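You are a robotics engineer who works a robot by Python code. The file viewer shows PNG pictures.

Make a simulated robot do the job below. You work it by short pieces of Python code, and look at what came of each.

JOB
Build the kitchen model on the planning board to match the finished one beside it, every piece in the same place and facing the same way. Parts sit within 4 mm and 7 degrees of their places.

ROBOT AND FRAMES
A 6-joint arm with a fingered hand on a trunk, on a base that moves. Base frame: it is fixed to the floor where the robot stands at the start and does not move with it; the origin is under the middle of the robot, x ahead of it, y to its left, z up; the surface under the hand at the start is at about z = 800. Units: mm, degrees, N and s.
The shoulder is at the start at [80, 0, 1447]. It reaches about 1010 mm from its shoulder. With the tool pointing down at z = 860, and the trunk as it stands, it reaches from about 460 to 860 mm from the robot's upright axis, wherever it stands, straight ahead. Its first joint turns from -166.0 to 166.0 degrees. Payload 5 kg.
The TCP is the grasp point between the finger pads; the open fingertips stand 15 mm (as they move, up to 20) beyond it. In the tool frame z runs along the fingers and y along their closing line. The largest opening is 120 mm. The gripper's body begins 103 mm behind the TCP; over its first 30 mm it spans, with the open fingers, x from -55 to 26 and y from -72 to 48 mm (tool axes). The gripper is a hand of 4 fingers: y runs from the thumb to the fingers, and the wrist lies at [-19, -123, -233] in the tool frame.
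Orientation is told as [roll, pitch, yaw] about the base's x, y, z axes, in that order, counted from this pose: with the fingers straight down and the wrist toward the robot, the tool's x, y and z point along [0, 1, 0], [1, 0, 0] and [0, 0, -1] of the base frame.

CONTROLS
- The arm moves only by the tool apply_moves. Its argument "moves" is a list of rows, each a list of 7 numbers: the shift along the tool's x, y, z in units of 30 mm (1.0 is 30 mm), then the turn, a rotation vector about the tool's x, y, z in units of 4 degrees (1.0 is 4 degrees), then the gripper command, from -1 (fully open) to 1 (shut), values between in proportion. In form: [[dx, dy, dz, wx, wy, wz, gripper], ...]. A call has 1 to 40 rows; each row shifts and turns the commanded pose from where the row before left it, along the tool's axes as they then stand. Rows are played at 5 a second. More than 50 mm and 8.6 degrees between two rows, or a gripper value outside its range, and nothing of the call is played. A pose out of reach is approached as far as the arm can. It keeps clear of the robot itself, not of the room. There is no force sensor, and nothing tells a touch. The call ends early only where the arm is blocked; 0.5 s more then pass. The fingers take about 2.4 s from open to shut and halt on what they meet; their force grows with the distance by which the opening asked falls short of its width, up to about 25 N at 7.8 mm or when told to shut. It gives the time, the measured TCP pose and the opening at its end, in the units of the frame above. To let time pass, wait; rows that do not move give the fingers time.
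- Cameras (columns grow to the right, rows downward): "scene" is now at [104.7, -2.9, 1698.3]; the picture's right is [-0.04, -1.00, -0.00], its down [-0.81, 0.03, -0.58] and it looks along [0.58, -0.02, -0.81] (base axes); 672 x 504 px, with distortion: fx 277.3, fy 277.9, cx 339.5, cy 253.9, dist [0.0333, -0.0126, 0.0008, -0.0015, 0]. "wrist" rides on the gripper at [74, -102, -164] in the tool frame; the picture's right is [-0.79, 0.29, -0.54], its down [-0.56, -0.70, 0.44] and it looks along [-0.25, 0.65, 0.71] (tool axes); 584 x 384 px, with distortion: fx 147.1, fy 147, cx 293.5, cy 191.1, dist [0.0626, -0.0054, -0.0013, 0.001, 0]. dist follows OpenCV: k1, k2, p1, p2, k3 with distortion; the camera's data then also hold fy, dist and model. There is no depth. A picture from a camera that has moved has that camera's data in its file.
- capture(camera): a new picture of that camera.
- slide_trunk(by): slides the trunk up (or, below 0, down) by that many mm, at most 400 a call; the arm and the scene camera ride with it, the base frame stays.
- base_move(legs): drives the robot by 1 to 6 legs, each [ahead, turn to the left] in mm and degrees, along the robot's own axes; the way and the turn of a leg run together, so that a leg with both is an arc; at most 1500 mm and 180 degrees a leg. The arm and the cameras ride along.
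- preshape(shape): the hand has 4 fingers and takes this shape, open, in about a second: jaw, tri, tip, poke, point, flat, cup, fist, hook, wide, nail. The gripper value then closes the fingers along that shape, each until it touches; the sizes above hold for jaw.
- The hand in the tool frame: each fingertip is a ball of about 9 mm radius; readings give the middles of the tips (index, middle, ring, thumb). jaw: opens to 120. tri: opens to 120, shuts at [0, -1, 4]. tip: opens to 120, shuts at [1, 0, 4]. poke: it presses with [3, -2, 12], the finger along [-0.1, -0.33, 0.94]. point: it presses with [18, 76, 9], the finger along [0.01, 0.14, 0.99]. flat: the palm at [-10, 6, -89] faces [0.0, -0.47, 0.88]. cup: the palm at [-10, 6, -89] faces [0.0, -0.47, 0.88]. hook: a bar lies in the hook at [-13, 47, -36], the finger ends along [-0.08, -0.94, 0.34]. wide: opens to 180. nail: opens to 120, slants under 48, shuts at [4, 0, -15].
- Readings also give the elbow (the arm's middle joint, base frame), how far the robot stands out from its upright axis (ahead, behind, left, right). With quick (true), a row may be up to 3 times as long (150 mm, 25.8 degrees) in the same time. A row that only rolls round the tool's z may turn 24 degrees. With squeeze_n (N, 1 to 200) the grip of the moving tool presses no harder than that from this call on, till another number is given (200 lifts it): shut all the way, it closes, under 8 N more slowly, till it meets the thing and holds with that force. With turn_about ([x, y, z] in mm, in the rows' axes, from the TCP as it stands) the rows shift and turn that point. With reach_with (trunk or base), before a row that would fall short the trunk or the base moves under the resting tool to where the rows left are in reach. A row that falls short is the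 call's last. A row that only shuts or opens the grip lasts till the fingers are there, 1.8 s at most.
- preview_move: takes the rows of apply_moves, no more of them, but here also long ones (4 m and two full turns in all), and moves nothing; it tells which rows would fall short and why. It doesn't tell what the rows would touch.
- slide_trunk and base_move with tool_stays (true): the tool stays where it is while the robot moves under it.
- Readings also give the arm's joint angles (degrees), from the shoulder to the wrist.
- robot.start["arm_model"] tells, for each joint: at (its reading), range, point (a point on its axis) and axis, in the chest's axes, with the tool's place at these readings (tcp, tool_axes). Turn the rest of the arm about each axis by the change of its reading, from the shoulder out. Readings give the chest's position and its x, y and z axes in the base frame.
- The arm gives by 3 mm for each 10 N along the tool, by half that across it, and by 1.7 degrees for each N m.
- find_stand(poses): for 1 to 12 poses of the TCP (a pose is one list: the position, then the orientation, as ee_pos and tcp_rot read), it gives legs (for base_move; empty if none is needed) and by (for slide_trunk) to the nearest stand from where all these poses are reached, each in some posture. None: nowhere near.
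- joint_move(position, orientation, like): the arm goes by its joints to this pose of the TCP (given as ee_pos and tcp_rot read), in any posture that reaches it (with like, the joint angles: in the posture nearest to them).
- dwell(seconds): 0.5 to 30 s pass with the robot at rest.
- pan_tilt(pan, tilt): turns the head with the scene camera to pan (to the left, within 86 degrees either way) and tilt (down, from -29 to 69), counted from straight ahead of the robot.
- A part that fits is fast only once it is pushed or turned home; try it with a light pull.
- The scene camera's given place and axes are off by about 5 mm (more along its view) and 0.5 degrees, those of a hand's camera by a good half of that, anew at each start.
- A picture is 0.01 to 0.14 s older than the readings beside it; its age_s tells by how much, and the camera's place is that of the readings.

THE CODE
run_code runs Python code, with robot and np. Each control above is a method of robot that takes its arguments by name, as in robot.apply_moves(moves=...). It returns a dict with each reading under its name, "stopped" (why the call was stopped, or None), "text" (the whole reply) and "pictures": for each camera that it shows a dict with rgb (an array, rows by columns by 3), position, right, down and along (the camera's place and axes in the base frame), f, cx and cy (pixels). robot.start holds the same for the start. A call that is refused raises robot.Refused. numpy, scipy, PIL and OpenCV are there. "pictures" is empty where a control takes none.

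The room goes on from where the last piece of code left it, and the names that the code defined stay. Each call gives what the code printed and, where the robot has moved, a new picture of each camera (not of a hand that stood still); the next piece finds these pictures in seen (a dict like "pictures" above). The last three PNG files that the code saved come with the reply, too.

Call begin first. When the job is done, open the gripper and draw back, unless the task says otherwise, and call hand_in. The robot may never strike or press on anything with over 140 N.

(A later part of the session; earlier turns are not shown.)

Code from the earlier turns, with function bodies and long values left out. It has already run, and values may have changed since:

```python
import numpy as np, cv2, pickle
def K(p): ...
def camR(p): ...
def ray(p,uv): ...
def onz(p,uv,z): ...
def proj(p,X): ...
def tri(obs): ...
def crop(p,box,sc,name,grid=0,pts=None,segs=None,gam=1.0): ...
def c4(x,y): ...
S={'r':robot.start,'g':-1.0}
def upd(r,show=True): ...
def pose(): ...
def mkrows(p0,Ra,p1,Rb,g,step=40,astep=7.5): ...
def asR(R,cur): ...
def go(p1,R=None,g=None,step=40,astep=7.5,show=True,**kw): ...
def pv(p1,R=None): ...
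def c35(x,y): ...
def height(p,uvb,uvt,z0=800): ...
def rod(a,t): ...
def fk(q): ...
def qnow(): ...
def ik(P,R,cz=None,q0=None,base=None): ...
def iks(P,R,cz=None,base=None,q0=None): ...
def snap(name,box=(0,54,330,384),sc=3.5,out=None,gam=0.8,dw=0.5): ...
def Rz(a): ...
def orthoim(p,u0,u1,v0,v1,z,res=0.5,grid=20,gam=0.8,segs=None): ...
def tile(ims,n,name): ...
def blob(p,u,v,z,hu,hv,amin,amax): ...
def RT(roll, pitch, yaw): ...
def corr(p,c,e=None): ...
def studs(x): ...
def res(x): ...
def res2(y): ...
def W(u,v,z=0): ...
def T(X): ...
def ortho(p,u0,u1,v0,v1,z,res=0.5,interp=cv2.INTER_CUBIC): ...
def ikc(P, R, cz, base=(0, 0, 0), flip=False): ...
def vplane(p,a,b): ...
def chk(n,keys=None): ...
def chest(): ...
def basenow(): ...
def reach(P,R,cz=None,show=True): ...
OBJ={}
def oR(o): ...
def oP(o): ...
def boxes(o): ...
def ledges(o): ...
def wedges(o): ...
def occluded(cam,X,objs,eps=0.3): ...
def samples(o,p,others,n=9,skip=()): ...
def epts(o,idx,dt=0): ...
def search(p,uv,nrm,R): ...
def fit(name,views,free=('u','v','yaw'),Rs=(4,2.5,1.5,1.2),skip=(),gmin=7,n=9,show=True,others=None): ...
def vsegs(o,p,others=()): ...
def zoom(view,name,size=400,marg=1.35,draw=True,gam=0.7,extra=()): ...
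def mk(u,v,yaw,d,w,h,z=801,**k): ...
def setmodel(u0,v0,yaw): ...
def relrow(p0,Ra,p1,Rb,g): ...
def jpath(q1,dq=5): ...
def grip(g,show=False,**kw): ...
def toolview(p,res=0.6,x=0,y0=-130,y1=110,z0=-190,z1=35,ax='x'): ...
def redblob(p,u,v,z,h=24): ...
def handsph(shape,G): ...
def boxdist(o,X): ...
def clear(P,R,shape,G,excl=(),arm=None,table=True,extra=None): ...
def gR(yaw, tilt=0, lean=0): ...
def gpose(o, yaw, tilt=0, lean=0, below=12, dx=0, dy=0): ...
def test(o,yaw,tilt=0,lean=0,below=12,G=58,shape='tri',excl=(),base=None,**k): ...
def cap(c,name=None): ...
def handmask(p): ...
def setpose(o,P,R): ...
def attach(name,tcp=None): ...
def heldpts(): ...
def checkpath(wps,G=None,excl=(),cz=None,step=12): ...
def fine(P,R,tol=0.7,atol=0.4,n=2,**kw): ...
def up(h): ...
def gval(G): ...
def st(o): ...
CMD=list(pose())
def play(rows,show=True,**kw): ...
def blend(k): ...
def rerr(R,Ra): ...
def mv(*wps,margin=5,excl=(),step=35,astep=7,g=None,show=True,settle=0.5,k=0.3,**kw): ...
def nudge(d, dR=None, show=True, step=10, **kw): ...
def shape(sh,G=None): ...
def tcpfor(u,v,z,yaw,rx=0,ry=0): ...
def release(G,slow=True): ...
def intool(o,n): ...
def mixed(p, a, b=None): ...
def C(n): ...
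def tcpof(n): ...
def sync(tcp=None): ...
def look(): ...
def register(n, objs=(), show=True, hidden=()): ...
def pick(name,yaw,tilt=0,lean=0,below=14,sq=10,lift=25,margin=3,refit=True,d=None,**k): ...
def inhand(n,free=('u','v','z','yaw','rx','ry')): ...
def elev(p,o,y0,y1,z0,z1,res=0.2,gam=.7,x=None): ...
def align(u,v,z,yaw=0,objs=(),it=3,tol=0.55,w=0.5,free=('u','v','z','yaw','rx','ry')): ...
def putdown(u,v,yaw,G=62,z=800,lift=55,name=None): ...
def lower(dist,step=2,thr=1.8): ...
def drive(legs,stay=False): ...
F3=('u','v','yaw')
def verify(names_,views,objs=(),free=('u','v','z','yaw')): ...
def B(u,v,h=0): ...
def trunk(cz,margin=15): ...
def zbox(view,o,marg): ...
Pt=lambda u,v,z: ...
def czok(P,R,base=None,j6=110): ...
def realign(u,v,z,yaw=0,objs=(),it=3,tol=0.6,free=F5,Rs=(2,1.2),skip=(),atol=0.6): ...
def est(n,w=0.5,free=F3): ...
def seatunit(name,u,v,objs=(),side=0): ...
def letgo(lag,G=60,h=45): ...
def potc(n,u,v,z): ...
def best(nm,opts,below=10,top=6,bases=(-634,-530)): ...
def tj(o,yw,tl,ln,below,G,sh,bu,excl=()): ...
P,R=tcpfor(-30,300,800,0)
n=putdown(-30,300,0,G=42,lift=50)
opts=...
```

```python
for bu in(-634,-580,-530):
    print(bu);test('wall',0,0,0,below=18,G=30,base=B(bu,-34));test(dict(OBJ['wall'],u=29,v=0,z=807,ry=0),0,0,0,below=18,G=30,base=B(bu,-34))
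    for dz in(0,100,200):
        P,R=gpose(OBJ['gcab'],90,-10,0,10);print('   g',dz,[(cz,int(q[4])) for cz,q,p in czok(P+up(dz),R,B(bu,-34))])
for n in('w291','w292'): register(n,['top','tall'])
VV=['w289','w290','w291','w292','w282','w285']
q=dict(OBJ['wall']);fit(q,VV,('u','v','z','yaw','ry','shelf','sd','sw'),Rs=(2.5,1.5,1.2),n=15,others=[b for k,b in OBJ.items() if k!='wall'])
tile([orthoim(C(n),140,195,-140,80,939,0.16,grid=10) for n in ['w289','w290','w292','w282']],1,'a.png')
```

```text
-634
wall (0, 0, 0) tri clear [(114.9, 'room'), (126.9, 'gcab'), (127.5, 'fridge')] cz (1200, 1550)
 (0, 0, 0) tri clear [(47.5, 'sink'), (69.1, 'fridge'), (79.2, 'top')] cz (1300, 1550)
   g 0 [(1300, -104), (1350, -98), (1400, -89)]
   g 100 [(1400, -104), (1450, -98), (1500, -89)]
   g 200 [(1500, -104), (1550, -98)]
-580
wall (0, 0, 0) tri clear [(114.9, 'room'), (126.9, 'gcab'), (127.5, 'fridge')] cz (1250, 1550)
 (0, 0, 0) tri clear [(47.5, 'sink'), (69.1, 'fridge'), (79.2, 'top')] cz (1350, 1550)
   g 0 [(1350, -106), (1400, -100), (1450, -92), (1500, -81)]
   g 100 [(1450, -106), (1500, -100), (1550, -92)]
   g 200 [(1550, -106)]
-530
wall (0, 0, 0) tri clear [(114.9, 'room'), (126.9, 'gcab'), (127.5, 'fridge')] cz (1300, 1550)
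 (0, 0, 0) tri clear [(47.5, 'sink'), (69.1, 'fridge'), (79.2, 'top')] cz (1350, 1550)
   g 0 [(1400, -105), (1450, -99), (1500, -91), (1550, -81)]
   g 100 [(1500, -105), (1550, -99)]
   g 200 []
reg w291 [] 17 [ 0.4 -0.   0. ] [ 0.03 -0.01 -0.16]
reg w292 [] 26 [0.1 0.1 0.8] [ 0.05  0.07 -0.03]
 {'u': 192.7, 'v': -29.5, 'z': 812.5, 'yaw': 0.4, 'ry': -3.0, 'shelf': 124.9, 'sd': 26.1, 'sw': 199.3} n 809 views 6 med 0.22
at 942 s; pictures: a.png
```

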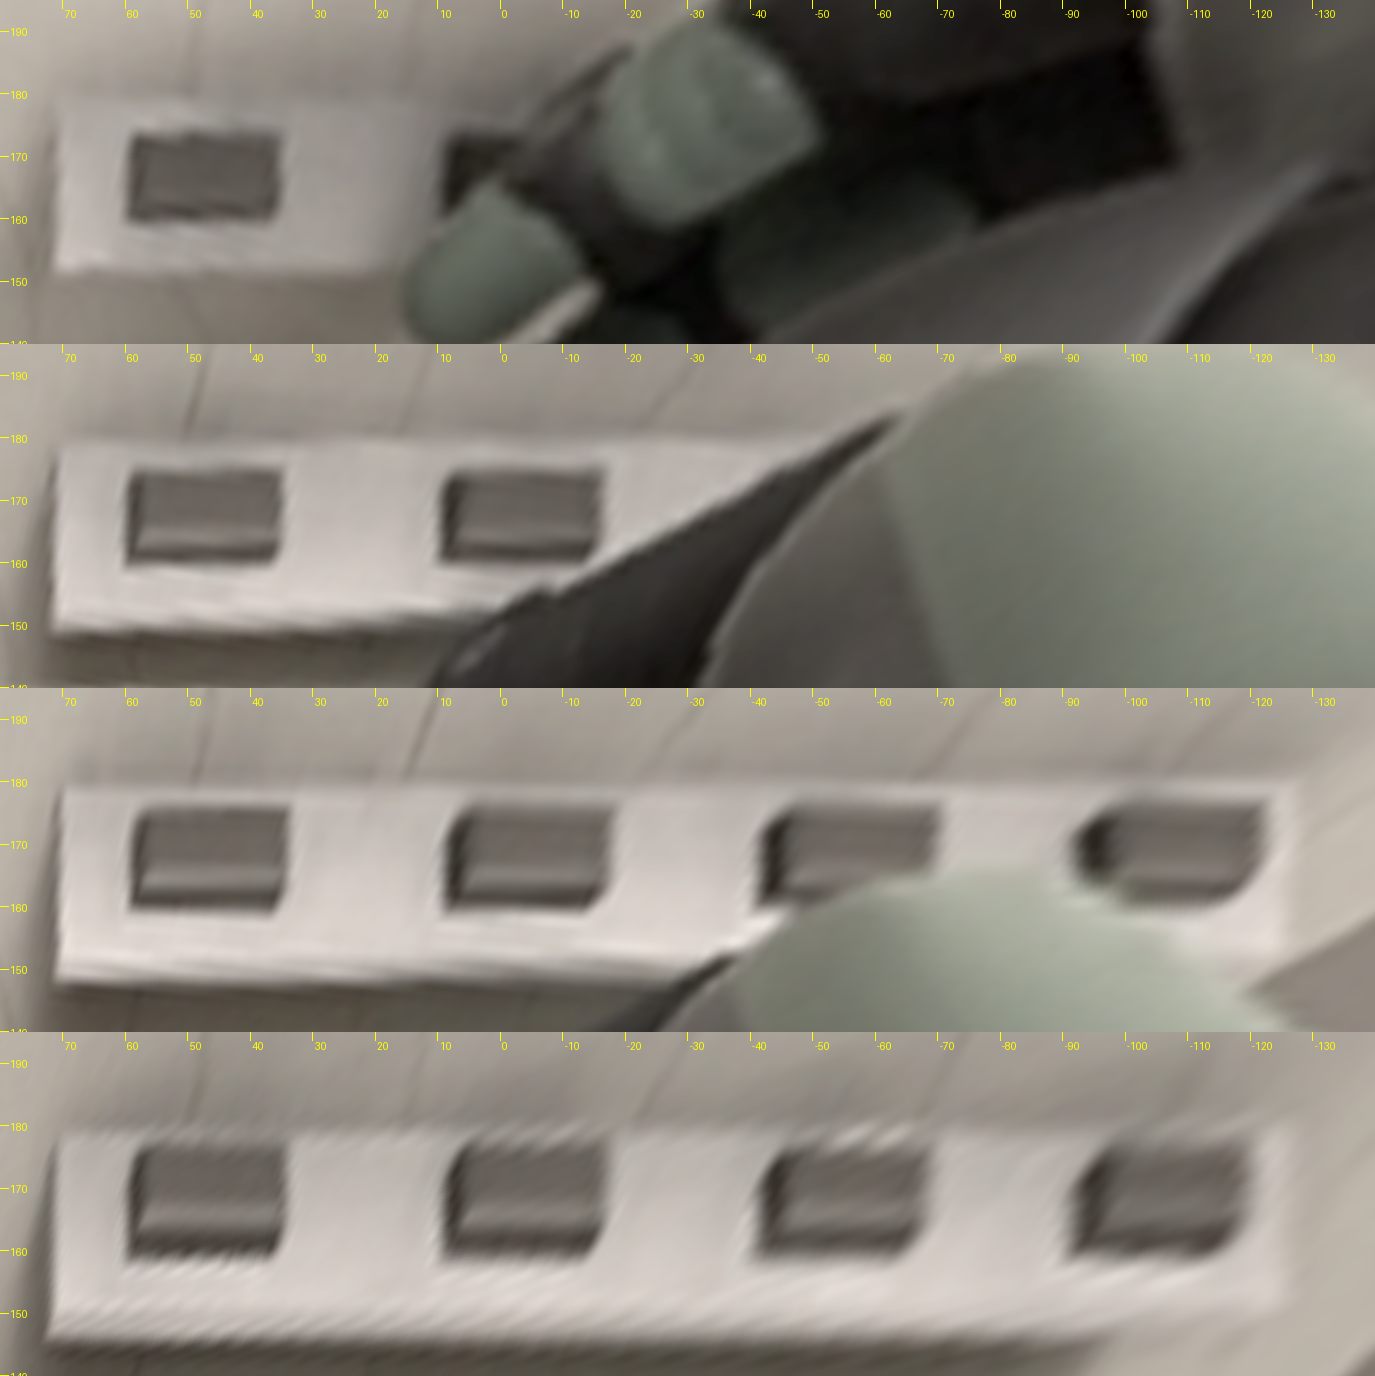

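```python
shape('tip',61)
P,R=gpose(OBJ['gcab'],90,-10,0,10)
mv((W(-30,290,1045),RT(0,0,0)),(W(70,60,1045),RT(0,0,30)),step=35)
trunk(1500)
mv((W(90,-70,1020),R),step=30)
print(S['r']['joint angles'])
mv((P+up(105),R),step=25);n1=look()
trunk(1400)
print(S['r']['joint angles'])
mv((P+up(45),R),step=20);n2=look()
for n in(n1,n2): register(n,['top','tall'])
fit('gcab',[n1,n2],F3,Rs=(3,2,1.2),n=13)
print(S['r']['joint angles'])
tile([zoom(n1,'gcab',500),zoom(n2,'gcab',500)],2,'a.png')
```

```text
at [  70.4   60.9 1043.6] err [ 0.4  0.9 -1.4] [-0.  -0.1  0.2] gap 61.6 clr [(37.3, 'tall'), (74.0, 'wall')] j6 94
at [  90.6  -69.7 1021.2] err [0.6 0.3 1.2] [ 0.2  0.  -0.2] gap 61.6 clr [(55.6, 'fridge'), (72.7, 'wall')] j6 102
[14.1, 45.5, 0.0, 52.7, 38.8, -102.2, -108.5]
at [ 98.9 -77.1 958.4] err [ 0.7 -0.2  1. ] [-0.3  0.2 -0.1] gap 61.6 clr [(42.3, 'wall'), (52.9, 'fridge')] j6 100
[14.4, 48.3, 0.0, 54.2, 38.9, -105.8, -106.1]
at [ 98.7 -76.6 896.7] err [ 0.5  0.2 -0.7] [ 0.1 -0.2 -0.2] gap 61.6 clr [(22.9, 'wall'), (28.0, 'gcab')] j6 104
reg w295 ['s1'] 56 [ 0.2 -0.   0.8] [-0.    0.07 -0.03]
reg w296 ['s1'] 46 [ 1.5 -0.5  1.8] [0.   0.06 0.01]
gcab {'u': 99.6, 'v': -76.5, 'yaw': 9.0} n 216 views 2 med 0.11
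[14.5, 48.0, 0.0, 44.2, 38.0, -97.7, -112.7]
at 960 s; pictures: scene, wrist, a.png
```

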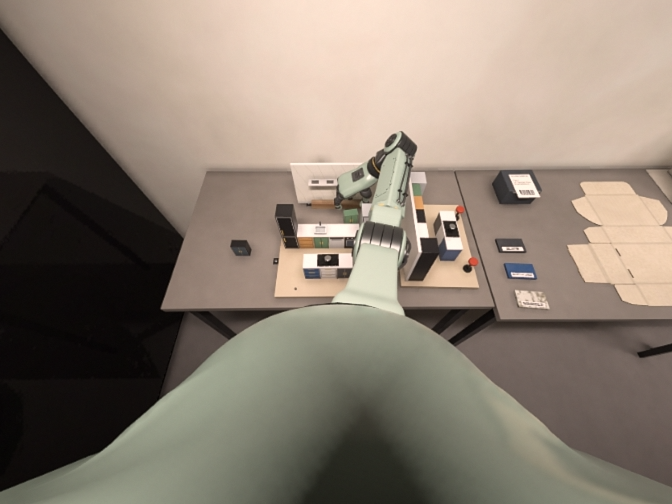

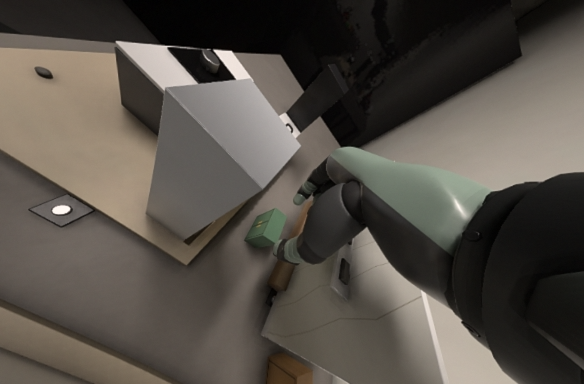

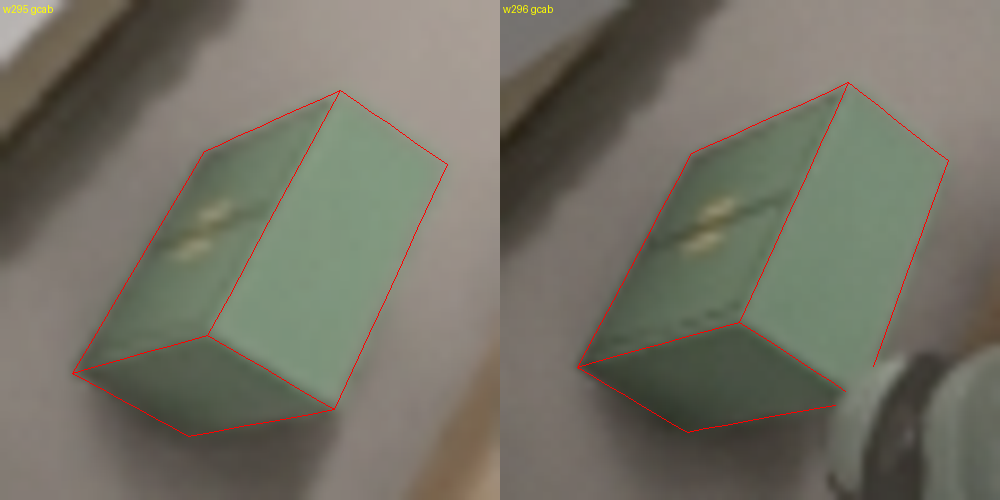

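```python
q=dict(OBJ['gcab']);fit(q,[n1,n2],('u','v','yaw','d','w','h'),Rs=(1.5,1.2),n=17)
n=pick('gcab',90,-10,0,below=8,sq=7,lift=25,refit=True,margin=3)
zoom(n,'gcab',600,marg=1.6).save('a.png')
```

```text
{'u': 99.4, 'v': -76.9, 'yaw': 9.0, 'd': 27.0, 'w': 49.8, 'h': 58.8} n 291 views 2 med 0.1
gcab {'u': 97.2, 'v': -77.1, 'yaw': 8.7} n 115 views 1 med 0.14
at [ 96.  -75.3 854.2] err [-0.2  1.  -0.2] [ 0.1 -0.1 -0.2] gap 61.6 clr [(4.3, 'gcab'), (20.1, 'fridge')] j6 96
gcab {'u': 98.2, 'v': -75.6, 'yaw': 8.7} n 70 views 1 med 0.09
gap 44.3 tips [[0.1, 30.4, 5.0], [-11.3, -3.7, -68.8], [-32.9, -6.2, -76.8], [0.0, -33.9, 4.1]] in tool [ 0.4 -1.   5.3]
nudge [ 98.4 -76.3 879.3] err [ 2.2 -0.3 -0.1] [ 0.1 -0.1 -0.1] gap 44.3
held model {'u': 98.7, 'v': -76.8, 'z': 824.7, 'yaw': 8.7, 'rx': 0.0, 'ry': 0.1} free fit {'u': 99.2, 'v': -75.8, 'z': 823.5, 'yaw': 8.9, 'rx': 0.6, 'ry': -0.2}
at 966 s; pictures: scene, wrist, a.png
```

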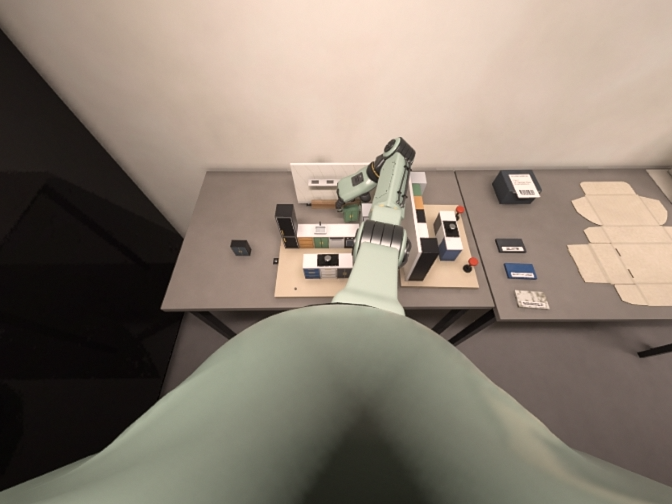

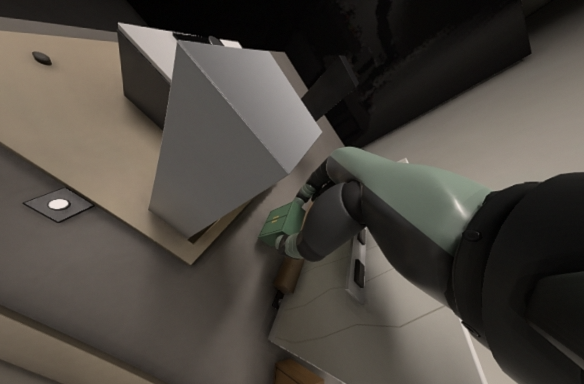

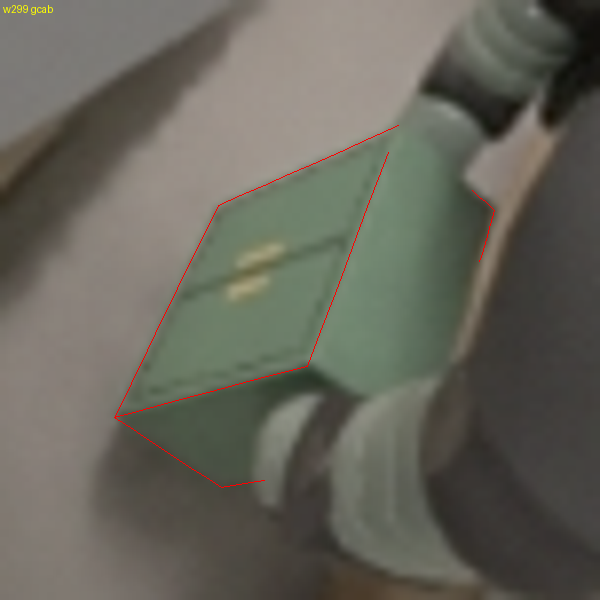

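```python
mv(W(97,-76,935),step=25)
trunk(1500)
mv(W(95,-70,1010),step=25)
trunk(1550)
P,R=tcpfor(110,300,800,0)
mv((W(95,-50,1075),R),step=25)
n=look();q=inhand(n)
mv((np.r_[P[:2],1075],R),step=30)
mv((P+up(130),R),step=30)
trunk(1450)
mv((P+up(40),R),step=30)
n=putdown(110,300,0,G=62,lift=50)
print(st('gcab'))
zoom(n,'gcab',600,marg=1.6).save('a.png')
```

```text
at [ 96.5 -75.6 935.2] err [-0.5  0.4  0.2] [ 0.1 -0.1 -0.1] gap 44.3 clr [(22.5, 'wall'), (34.6, 'fridge')] j6 103
at [  96.   -71.2 1009.4] err [ 1.  -1.2 -0.6] [-0. -0. -0.] gap 44.3 clr [(40.4, 'wall'), (46.7, 'fridge')] j6 100
at [  93.1  -49.5 1075.4] err [-1.9  0.5  0.4] [-0.1 -0.2  0.2] gap 43.4 clr [(51.6, 'wall'), (63.2, 'fridge')] j6 99
held model {'u': 94.4, 'v': -49.7, 'z': 1020.2, 'yaw': 0.2, 'rx': -0.0, 'ry': -0.1} fit {'u': 95.6, 'v': -48.1, 'z': 1018.6, 'yaw': 0.4, 'rx': 0.9, 'ry': -0.6}
at [ 109.5  300.  1075. ] err [-0.  -0.9  0. ] [0.3 0.1 0.3] gap 44.6 clr [(64.9, 'wall'), (68.6, 'tall')] j6 99
at [109.8 301.6 985. ] err [ 0.3  0.6 -0.3] [0.1 0.  0.2] gap 44.6 clr [(114.4, 'tall'), (130.0, 'table')] j6 74
Traceback (most recent call last):
  File "code147", line 11, in <module>
    mv((P+up(40),R),step=30)
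    ~~^^^^^^^^^^^^^^^^^^^^^^
RuntimeError: not moved: clearance [(40.0, 'table'), (48.8, 'tall'), (110.0, 'wall')] unreachable (array([109., 301., 895.]), array([-19.,  52.,  12.,  43., -47., -99.]), np.float64(34.4)) j6 55
at 984 s; pictures: scene, wrist
```

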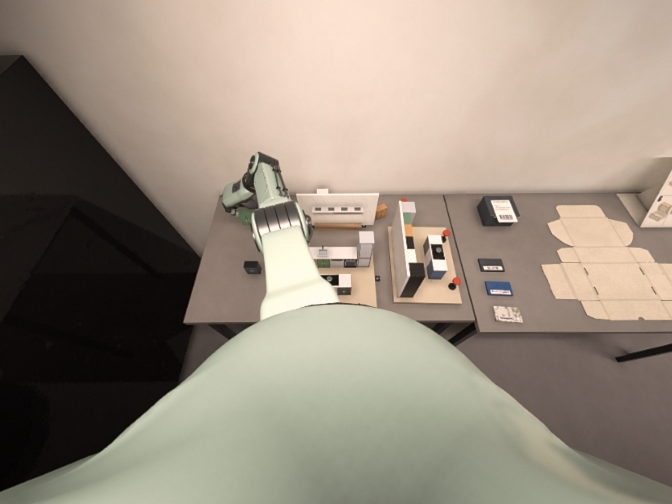

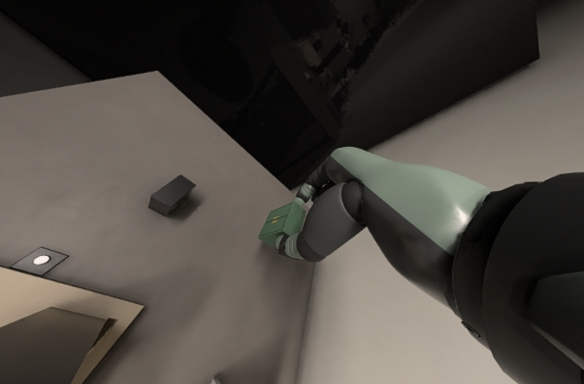

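```python
print(S['r']['text'])
for cz in(1300,1350,1400,1450):
    q_,e,pts=ik(P,R,cz);print(cz,q_.round(0),round(e,1),clear(P,R,'tip',62,('gcab',),arm=pts)[:3])
```

```text
t: 983.7
ee_pos: [809.4, 171.7, 984.8]
tcp_rot: [-10.0, -0.3, 74.9]
finger_gap: 44.6
shape: tip
fingertips: [[0.1, 30.4, 5.0], [-11.4, -2.7, -69.3], [-32.9, -4.4, -78.4], [0.4, -34.1, 3.0]]
joint angles: [-18.2, 54.5, 0.0, 21.5, 38.0, -60.0, -90.3]
elbow: [435.2, 41.6, 1339.9]
trunk travel left (down, up): [-821.0, 19.0]
robot x, y, heading: [5.7, 46.8, -15.5]
stands out: [785.0, 296.0, 395.0, 338.0]
chest position: [4.6, 45.2, 1542.8]
chest axes: [[0.9639, -0.2664, -0.0001], [0.2664, 0.9639, -0.0001], [0.0001, 0.0001, 1.0]]
head pan, tilt: [-0.1, 59.9]
1300 [-18.  49.  52.  32. -80. -75.] 0.0 [(26.8, 'tall'), (40.7, 'table'), (80.8, 'wall')]
1350 [-18.  49.  43.  34. -73. -80.] 0.0 [(26.8, 'tall'), (40.7, 'table'), (80.8, 'wall')]
1400 [-18.  52.  29.  36. -64. -87.] 0.0 [(26.8, 'tall'), (40.7, 'table'), (80.8, 'wall')]
1450 [-19.  56.  12.  41. -52. -96.] 12.0 [(26.8, 'tall'), (40.7, 'table'), (80.8, 'wall')]
at 984 s; pictures: none, as the robot has not moved
```

```python
r=upd(robot.slide_trunk(by=-80.,tool_stays=True),False);print(r['text']);upd(robot.dwell(seconds=0.5),False);sync();CMD[:]=pose()
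print(T(pose()[0]),chest()[0])
```

```text
t: 985.5
ee_pos: [809.8, 171.9, 984.8]
tcp_rot: [-10.0, -0.3, 74.9]
finger_gap: 44.6
shape: tip
fingertips: [[0.1, 30.4, 5.0], [-11.4, -2.7, -69.3], [-32.9, -4.4, -78.4], [0.4, -34.1, 3.0]]
joint angles: [-18.2, 49.0, 0.0, 46.1, 33.4, -75.6, -78.3]
elbow: [412.4, 39.0, 1225.3]
trunk travel left (down, up): [-741.0, 99.0]
robot x, y, heading: [5.7, 46.8, -15.5]
stands out: [785.0, 296.0, 395.0, 338.0]
chest position: [6.1, 46.6, 1463.6]
chest axes: [[0.9639, -0.2664, -0.0001], [0.2664, 0.9639, -0.0001], [0.0002, 0.0001, 1.0]]
head pan, tilt: [-0.1, 59.9]
[110.10903815 301.86278874 984.5       ] [   6.1   46.6 1463.6]
at 986 s; pictures: scene, wrist
```

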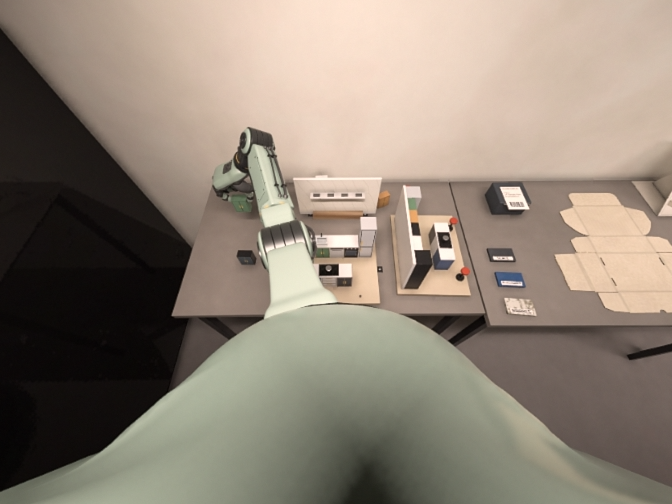

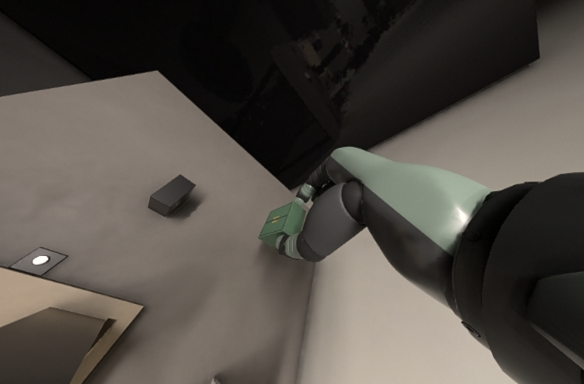

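```python
trunk(1370);print(chest()[0])
P,R=tcpfor(110,300,800,0)
mv((P+up(40),R),step=30)
n=look();q=inhand(n)
n=putdown(110,300,0,G=62,lift=50)
print(st('gcab'))
zoom(n,'gcab',600,marg=1.6).save('a.png')
```

```text
[   4.3   45.9 1367.9]
at [109.9 300.  895.6] err [ 0.4 -0.9  0.3] [-0.3  0.1 -0.2] gap 44.6 clr [(40.0, 'table'), (48.8, 'tall')] j6 86
held model {'u': 110.8, 'v': 299.4, 'z': 840.8, 'yaw': -0.2, 'rx': -0.3, 'ry': 0.1} fit {'u': 111.7, 'v': 299.7, 'z': 840.1, 'yaw': 0.2, 'rx': -0.3, 'ry': -0.1}
  est {'u': 110.2, 'v': 299.8, 'z': 806.5, 'yaw': -0.2, 'rx': -0.2, 'ry': 0.1} fit-model [0.4, -0.3, 0.0, 0.1, 0.0, 0.0]
  lowered (travel, lag) [(-1.4, 0.8), (-3.8, 0.6), (-7.0, -0.4), (-7.4, 1.4)]
gcab {'u': 110.5, 'v': 300.7, 'yaw': -0.1} n 111 views 1 med 0.11
{'u': 110.5, 'v': 300.7, 'z': 800, 'yaw': -0.1, 'rx': 0, 'ry': 0}
at 1000 s; pictures: scene, wrist, a.png
```

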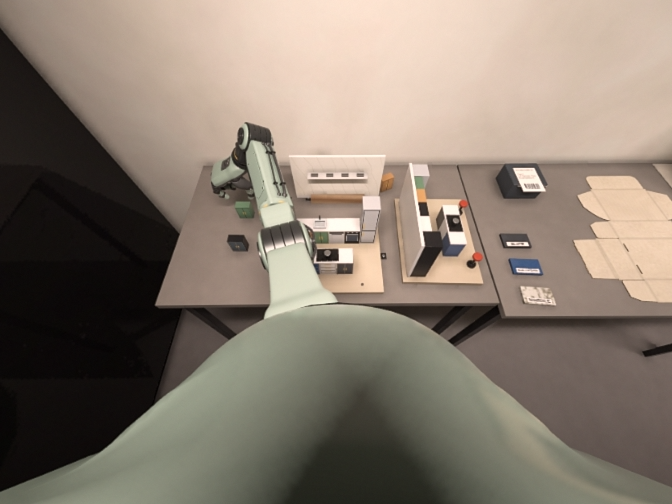

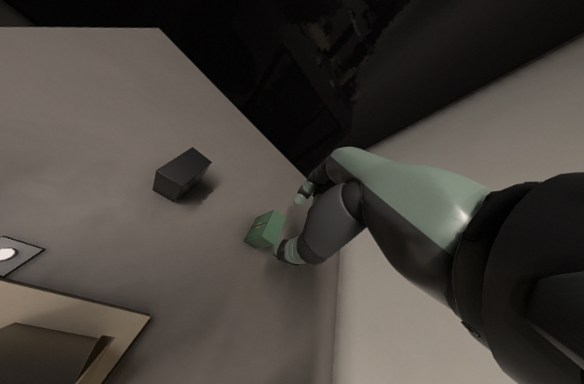

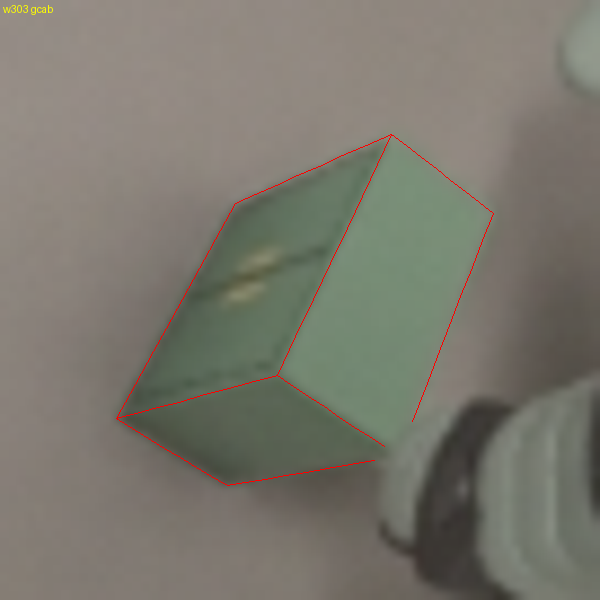

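```python
ims=[orthoim(C(n),10,60,-175,175,816.2,0.25,grid=10,gam=.6) for n in ['w290','w291','w292','w277','w279','w296','w298']]
tile(ims,1,'a.png')
ims=[zoom(n,'wall',700,marg=1.1,draw=False) for n in ['w277','w279','w292','w296']]
tile(ims,2,'b.png')
```

```text
at 1000 s; pictures: a.png, b.png
```

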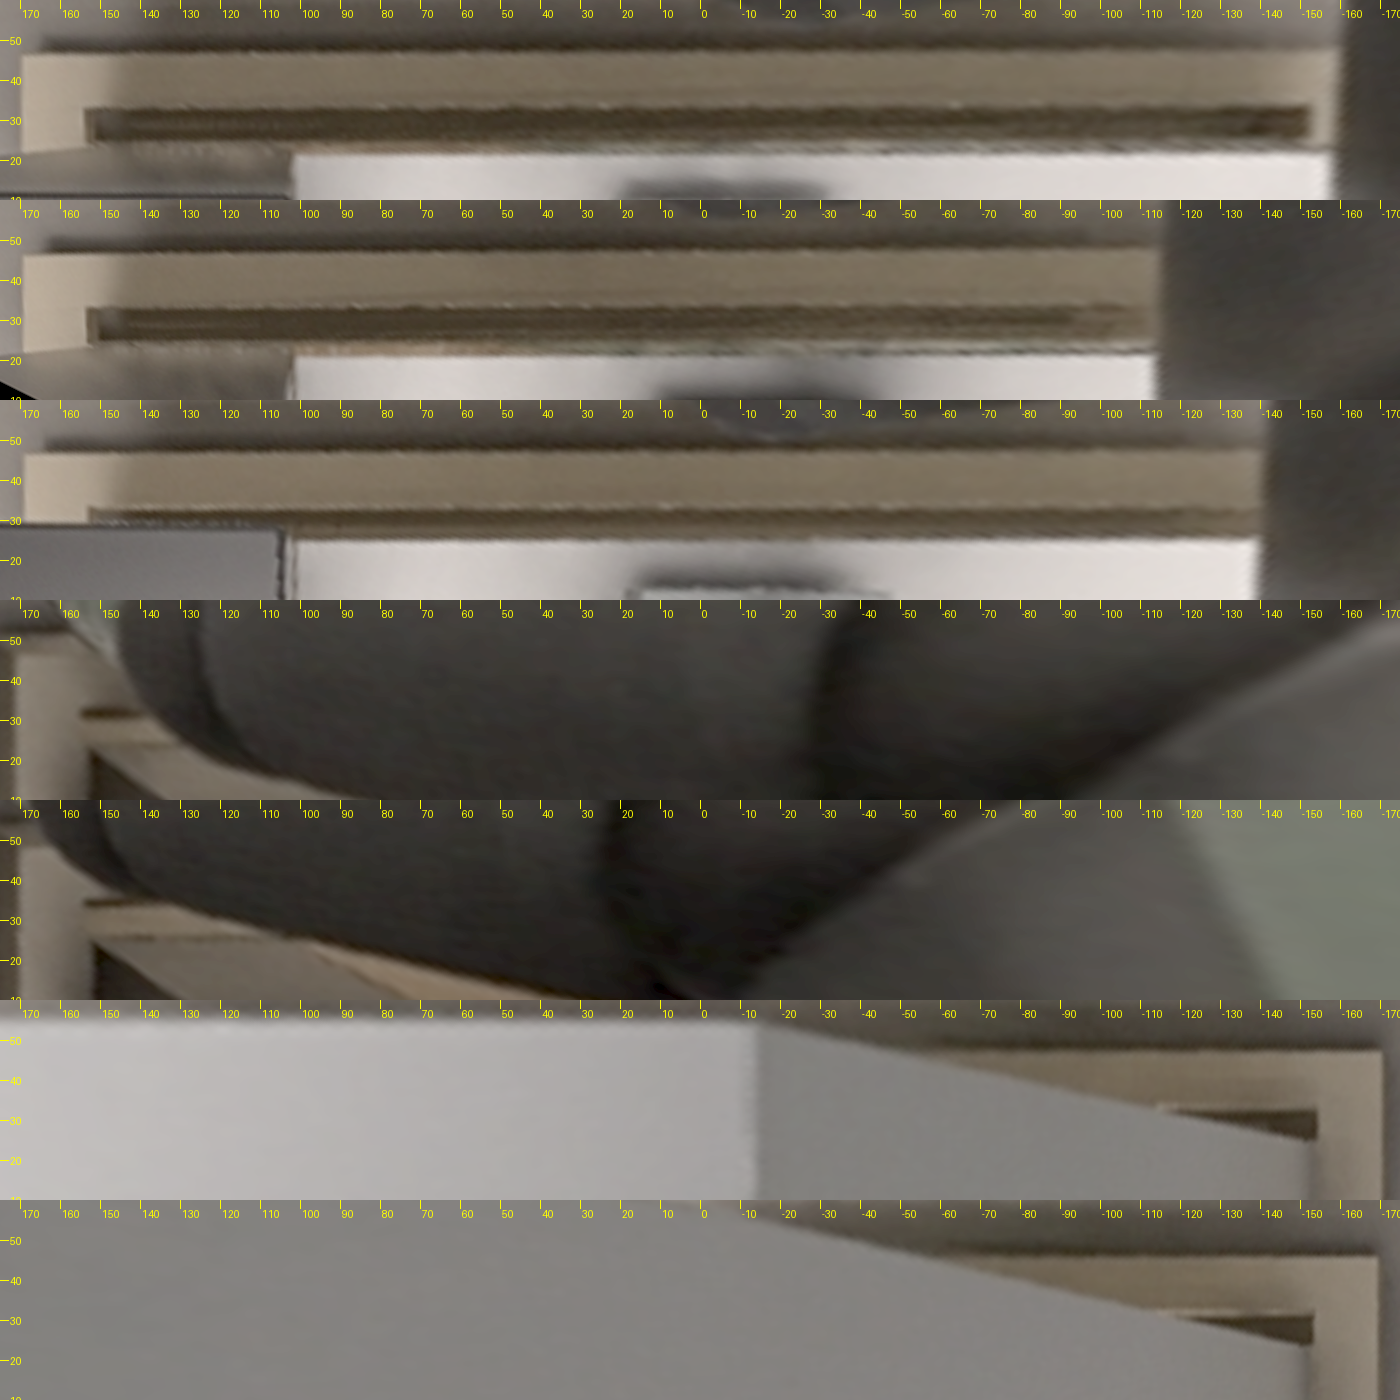

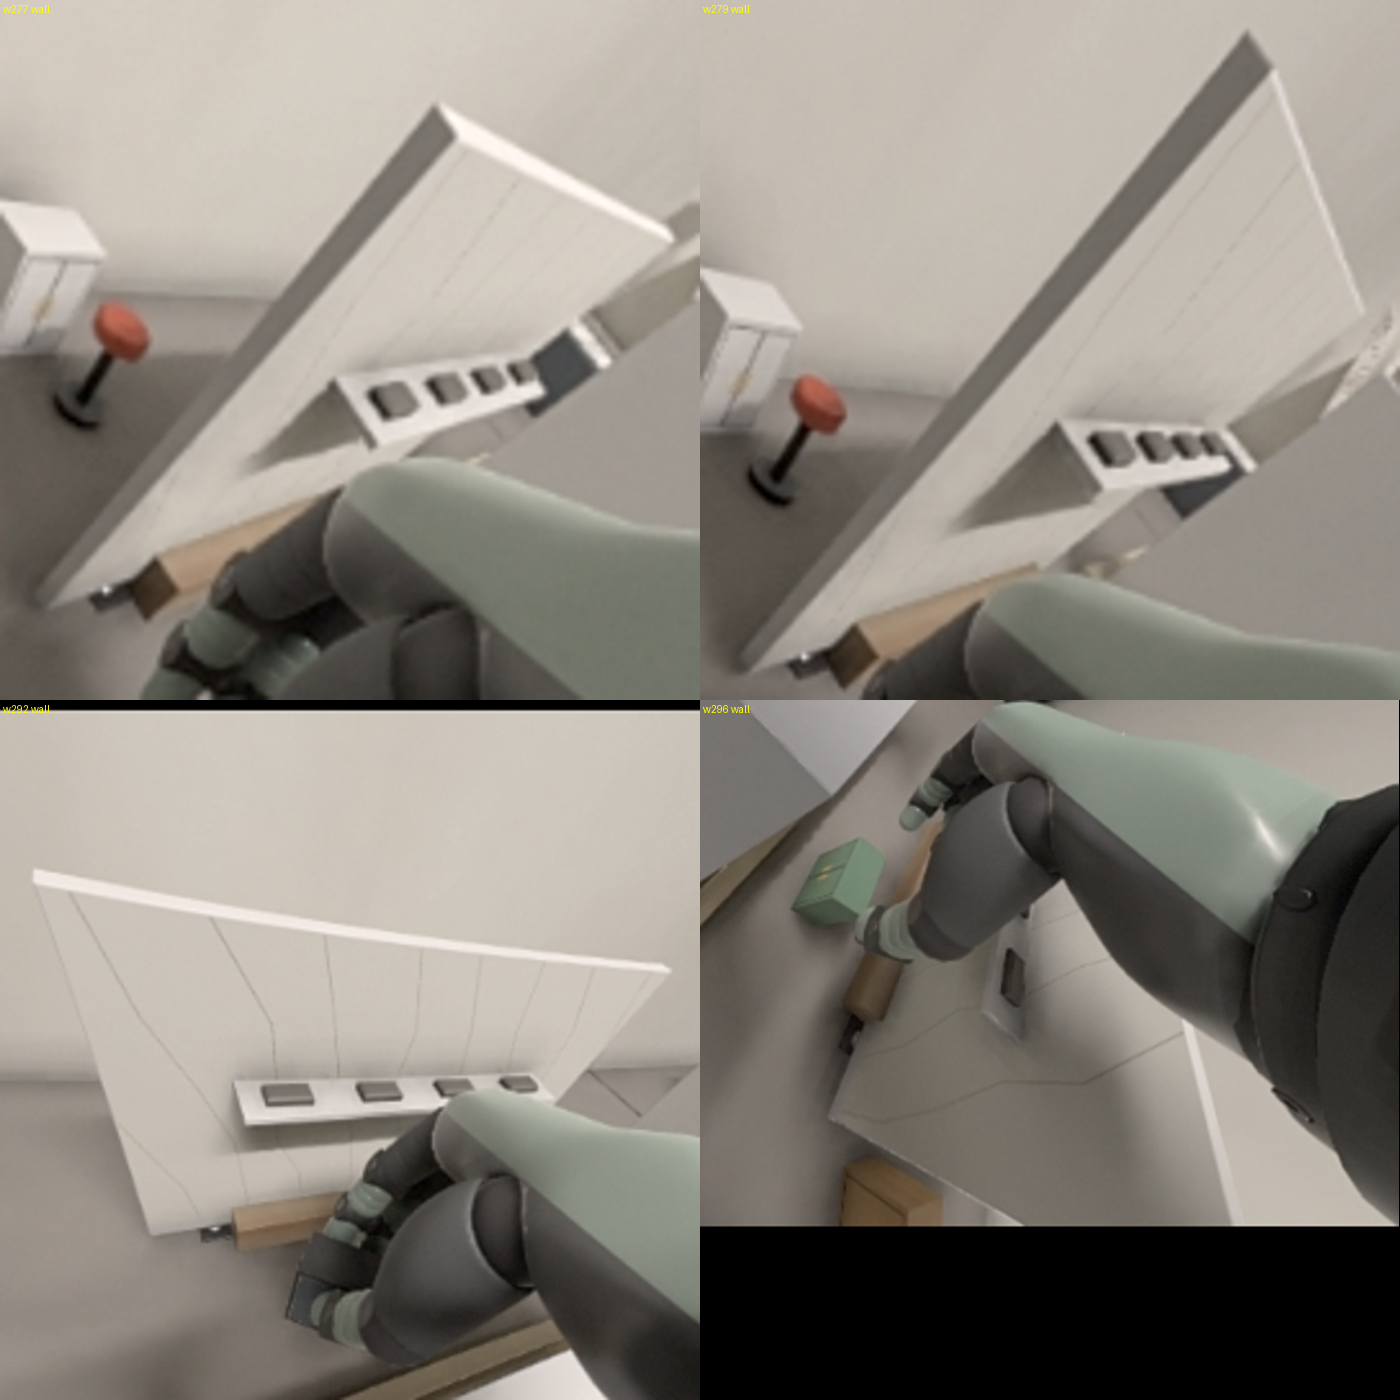

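```python
OBJ['wall'].update(q if False else {})
mv(W(100,300,980),step=30)
trunk(1480)
mv((W(90,270,1050),RT(0,0,45)),(W(120,120,1060),RT(0,0,0)),step=30)
shape('tri',30)
print(chest()[0])
n1=look()
mv(W(150,20,1050));n2=look()
mv(W(183,-30,1040));n3=look()
for n in(n1,n2,n3): register(n,['top','tall'])
q=dict(OBJ['wall']);fit(q,[n1,n2,n3,'w277','w279','w290','w292'],('u','v','z','yaw','ry','rx','w','h','d','shelf','sd','sw'),Rs=(2.5,1.5,1.2),n=15,others=[b for k,b in OBJ.items() if k!='wall'])
tile([zoom(n,q,700,marg=1.1) for n in [n1,n2,n3,'w279']],2,'a.png')
```

```text
at [100.6 299.7 980.9] err [ 0.6 -0.3  0.9] [-0.3  0.2 -0.1] gap 61.5 clr [(44.7, 'gcab'), (65.7, 'tall')] j6 88
at [ 119.9  119.5 1058.3] err [-0.1 -0.5 -1.7] [ 0.4 -0.3 -0.3] gap 61.5 clr [(46.3, 'wall'), (65.6, 'tall')] j6 84
[   4.5   45.2 1479.2]
at [ 149.2   20.  1048.7] err [-0.8 -0.  -1.3] [ 0.3 -0.2 -0.2] gap 28.6 clr [(33.3, 'wall'), (86.6, 'tall')] j6 83
at [ 183.3  -29.8 1038.9] err [ 0.3  0.2 -1.1] [ 0.3 -0.1 -0.1] gap 28.6 clr [(26.5, 'wall'), (114.8, 'room')] j6 79
reg w304 [] 79 [-0.6 -0.9 -0.2] [-0.12  0.02 -0.16]
reg w305 [] 59 [ 0.3  0.2 -0.2] [-0.06 -0.04 -0.1 ]
reg w306 [] 20 [ 0.3  0.1 -0.1] [0.   0.02 0.  ]
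 {'u': 190.5, 'v': -29.9, 'z': 810.6, 'yaw': -0.1, 'ry': -2.0, 'rx': -0.2, 'w': 305.1, 'h': 192.6, 'd': 8.5, 'shelf': 126.7, 'sd': 26.9, 'sw': 198.4} n 974 views 7 med 0.21
at 1015 s; pictures: scene, wrist, a.png
```

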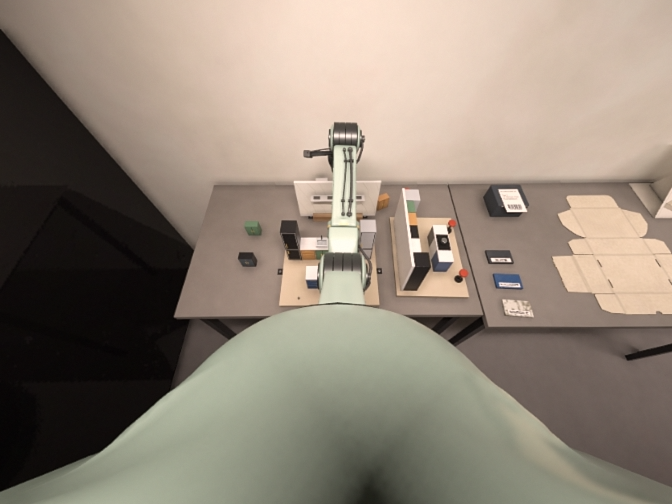

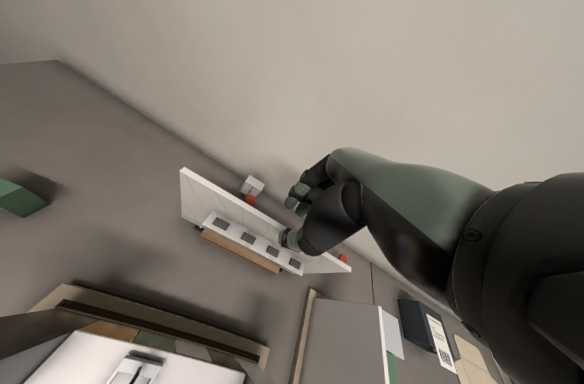

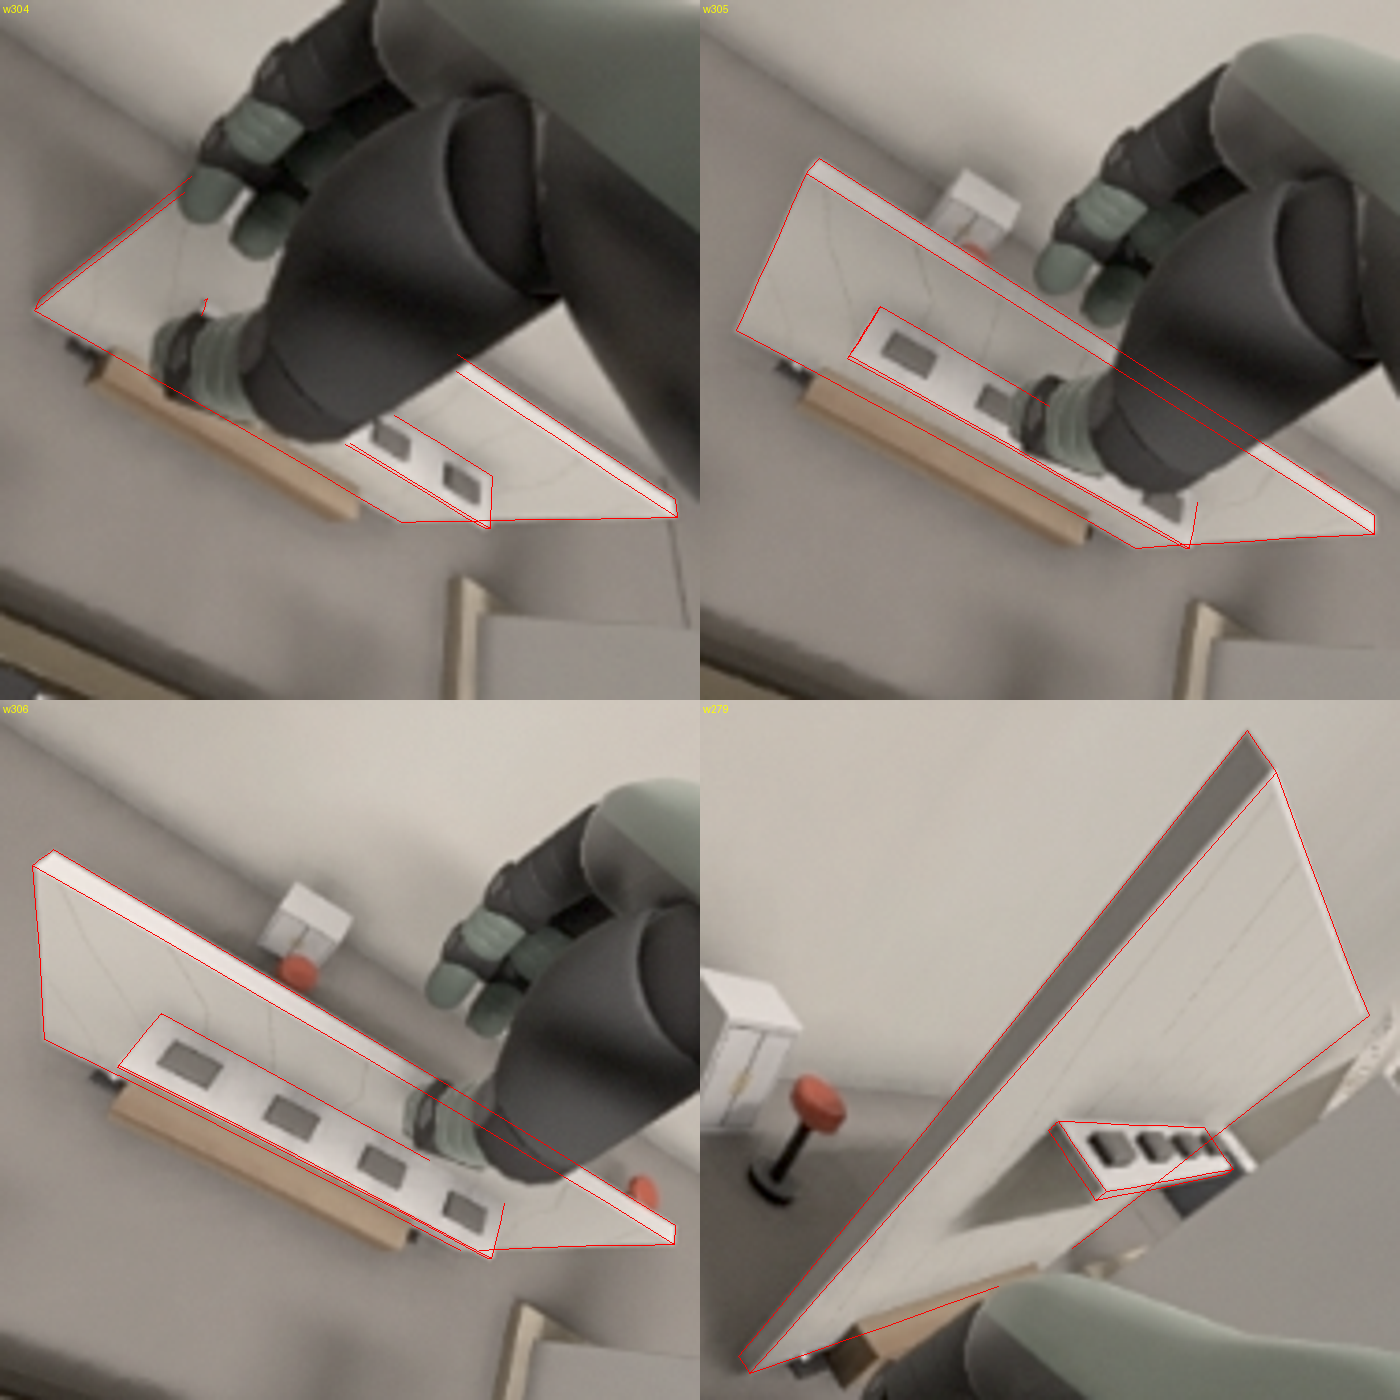

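```python
OBJ['wall'].update(q);OBJ['wall']['rx']=0
o=OBJ['wall'];P,R=gpose(o,0,0,0,20);P=P+R@np.array([0,1.0,0])
mv((P+R@np.array([0,0,-40]),R),step=15)
mv((P,R),margin=3,step=12)
n=look();fit('wall',[n],('u','v','yaw'),Rs=(2,1.2),n=15)
P,R=gpose(o,0,0,0,20);P=P+R@np.array([0,1.0,0]);d=T(P)-T(tcpof(n)[0]);print(d)
if np.abs(d[:2]).max()>0.7: nudge([d[0],d[1],0])
grip(1,squeeze_n=20);upd(robot.dwell(seconds=0.8),False)
n=look();fit('wall',[n],('u','v','yaw','ry'),Rs=(2,1.2),n=15);attach('wall',tcpof(n))
print(S['r']['finger_gap'],S['r']['fingertips'],(S['held'][1]+S['held'][2]@[0,0,o['h']-20]).round(1))
nudge([-0.3,0,8],step=4)
n=look();q=inhand(n);print(S['r']['finger_gap'])
zoom(n,'wall',900,marg=1.1).save('a.png')
```

```text
at [ 183.4  -30.3 1026.4] err [-0.4 -0.4 -1.2] [ 0.   0.2 -0.1] gap 28.6 clr [(17.5, 'wall'), (115.2, 'room')] j6 71
at [184.8 -30.9 987.4] err [-0.4 -1.  -0.2] [ 0.   0.2 -0. ] gap 28.6 clr [(8.5, 'wall'), (113.8, 'room')] j6 69
wall {'u': 189.1, 'v': -30.0, 'yaw': 0.0} n 141 views 1 med 0.14
[-0.96479993  0.25906733  0.53148063]
nudge [183.6 -30.9 987.3] err [-0.6 -1.  -0.2] [ 0.   0.2 -0.1] gap 28.6
wall {'u': 189.4, 'v': -30.5, 'yaw': -0.0, 'ry': -2.2} n 142 views 1 med 0.14
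0.3 [[11.6, 9.2, 5.3], [-10.8, 9.9, 3.5], [-32.8, -6.6, -76.1], [-0.4, -11.6, 4.3]] [-0.1 -1.1  4.3]
nudge [185.3 -30.7 995.4] err [ 1.4 -0.7 -0.1] [-0.1  0.1  0.3] gap 0.3
held model {'u': 190.7, 'v': -31.2, 'z': 819.8, 'yaw': 0.5, 'rx': -0.1, 'ry': -2.2} fit {'u': 189.7, 'v': -34.3, 'z': 819.1, 'yaw': 0.2, 'rx': -1.3, 'ry': -1.7}
0.3
at 1022 s; pictures: scene, wrist, a.png
```

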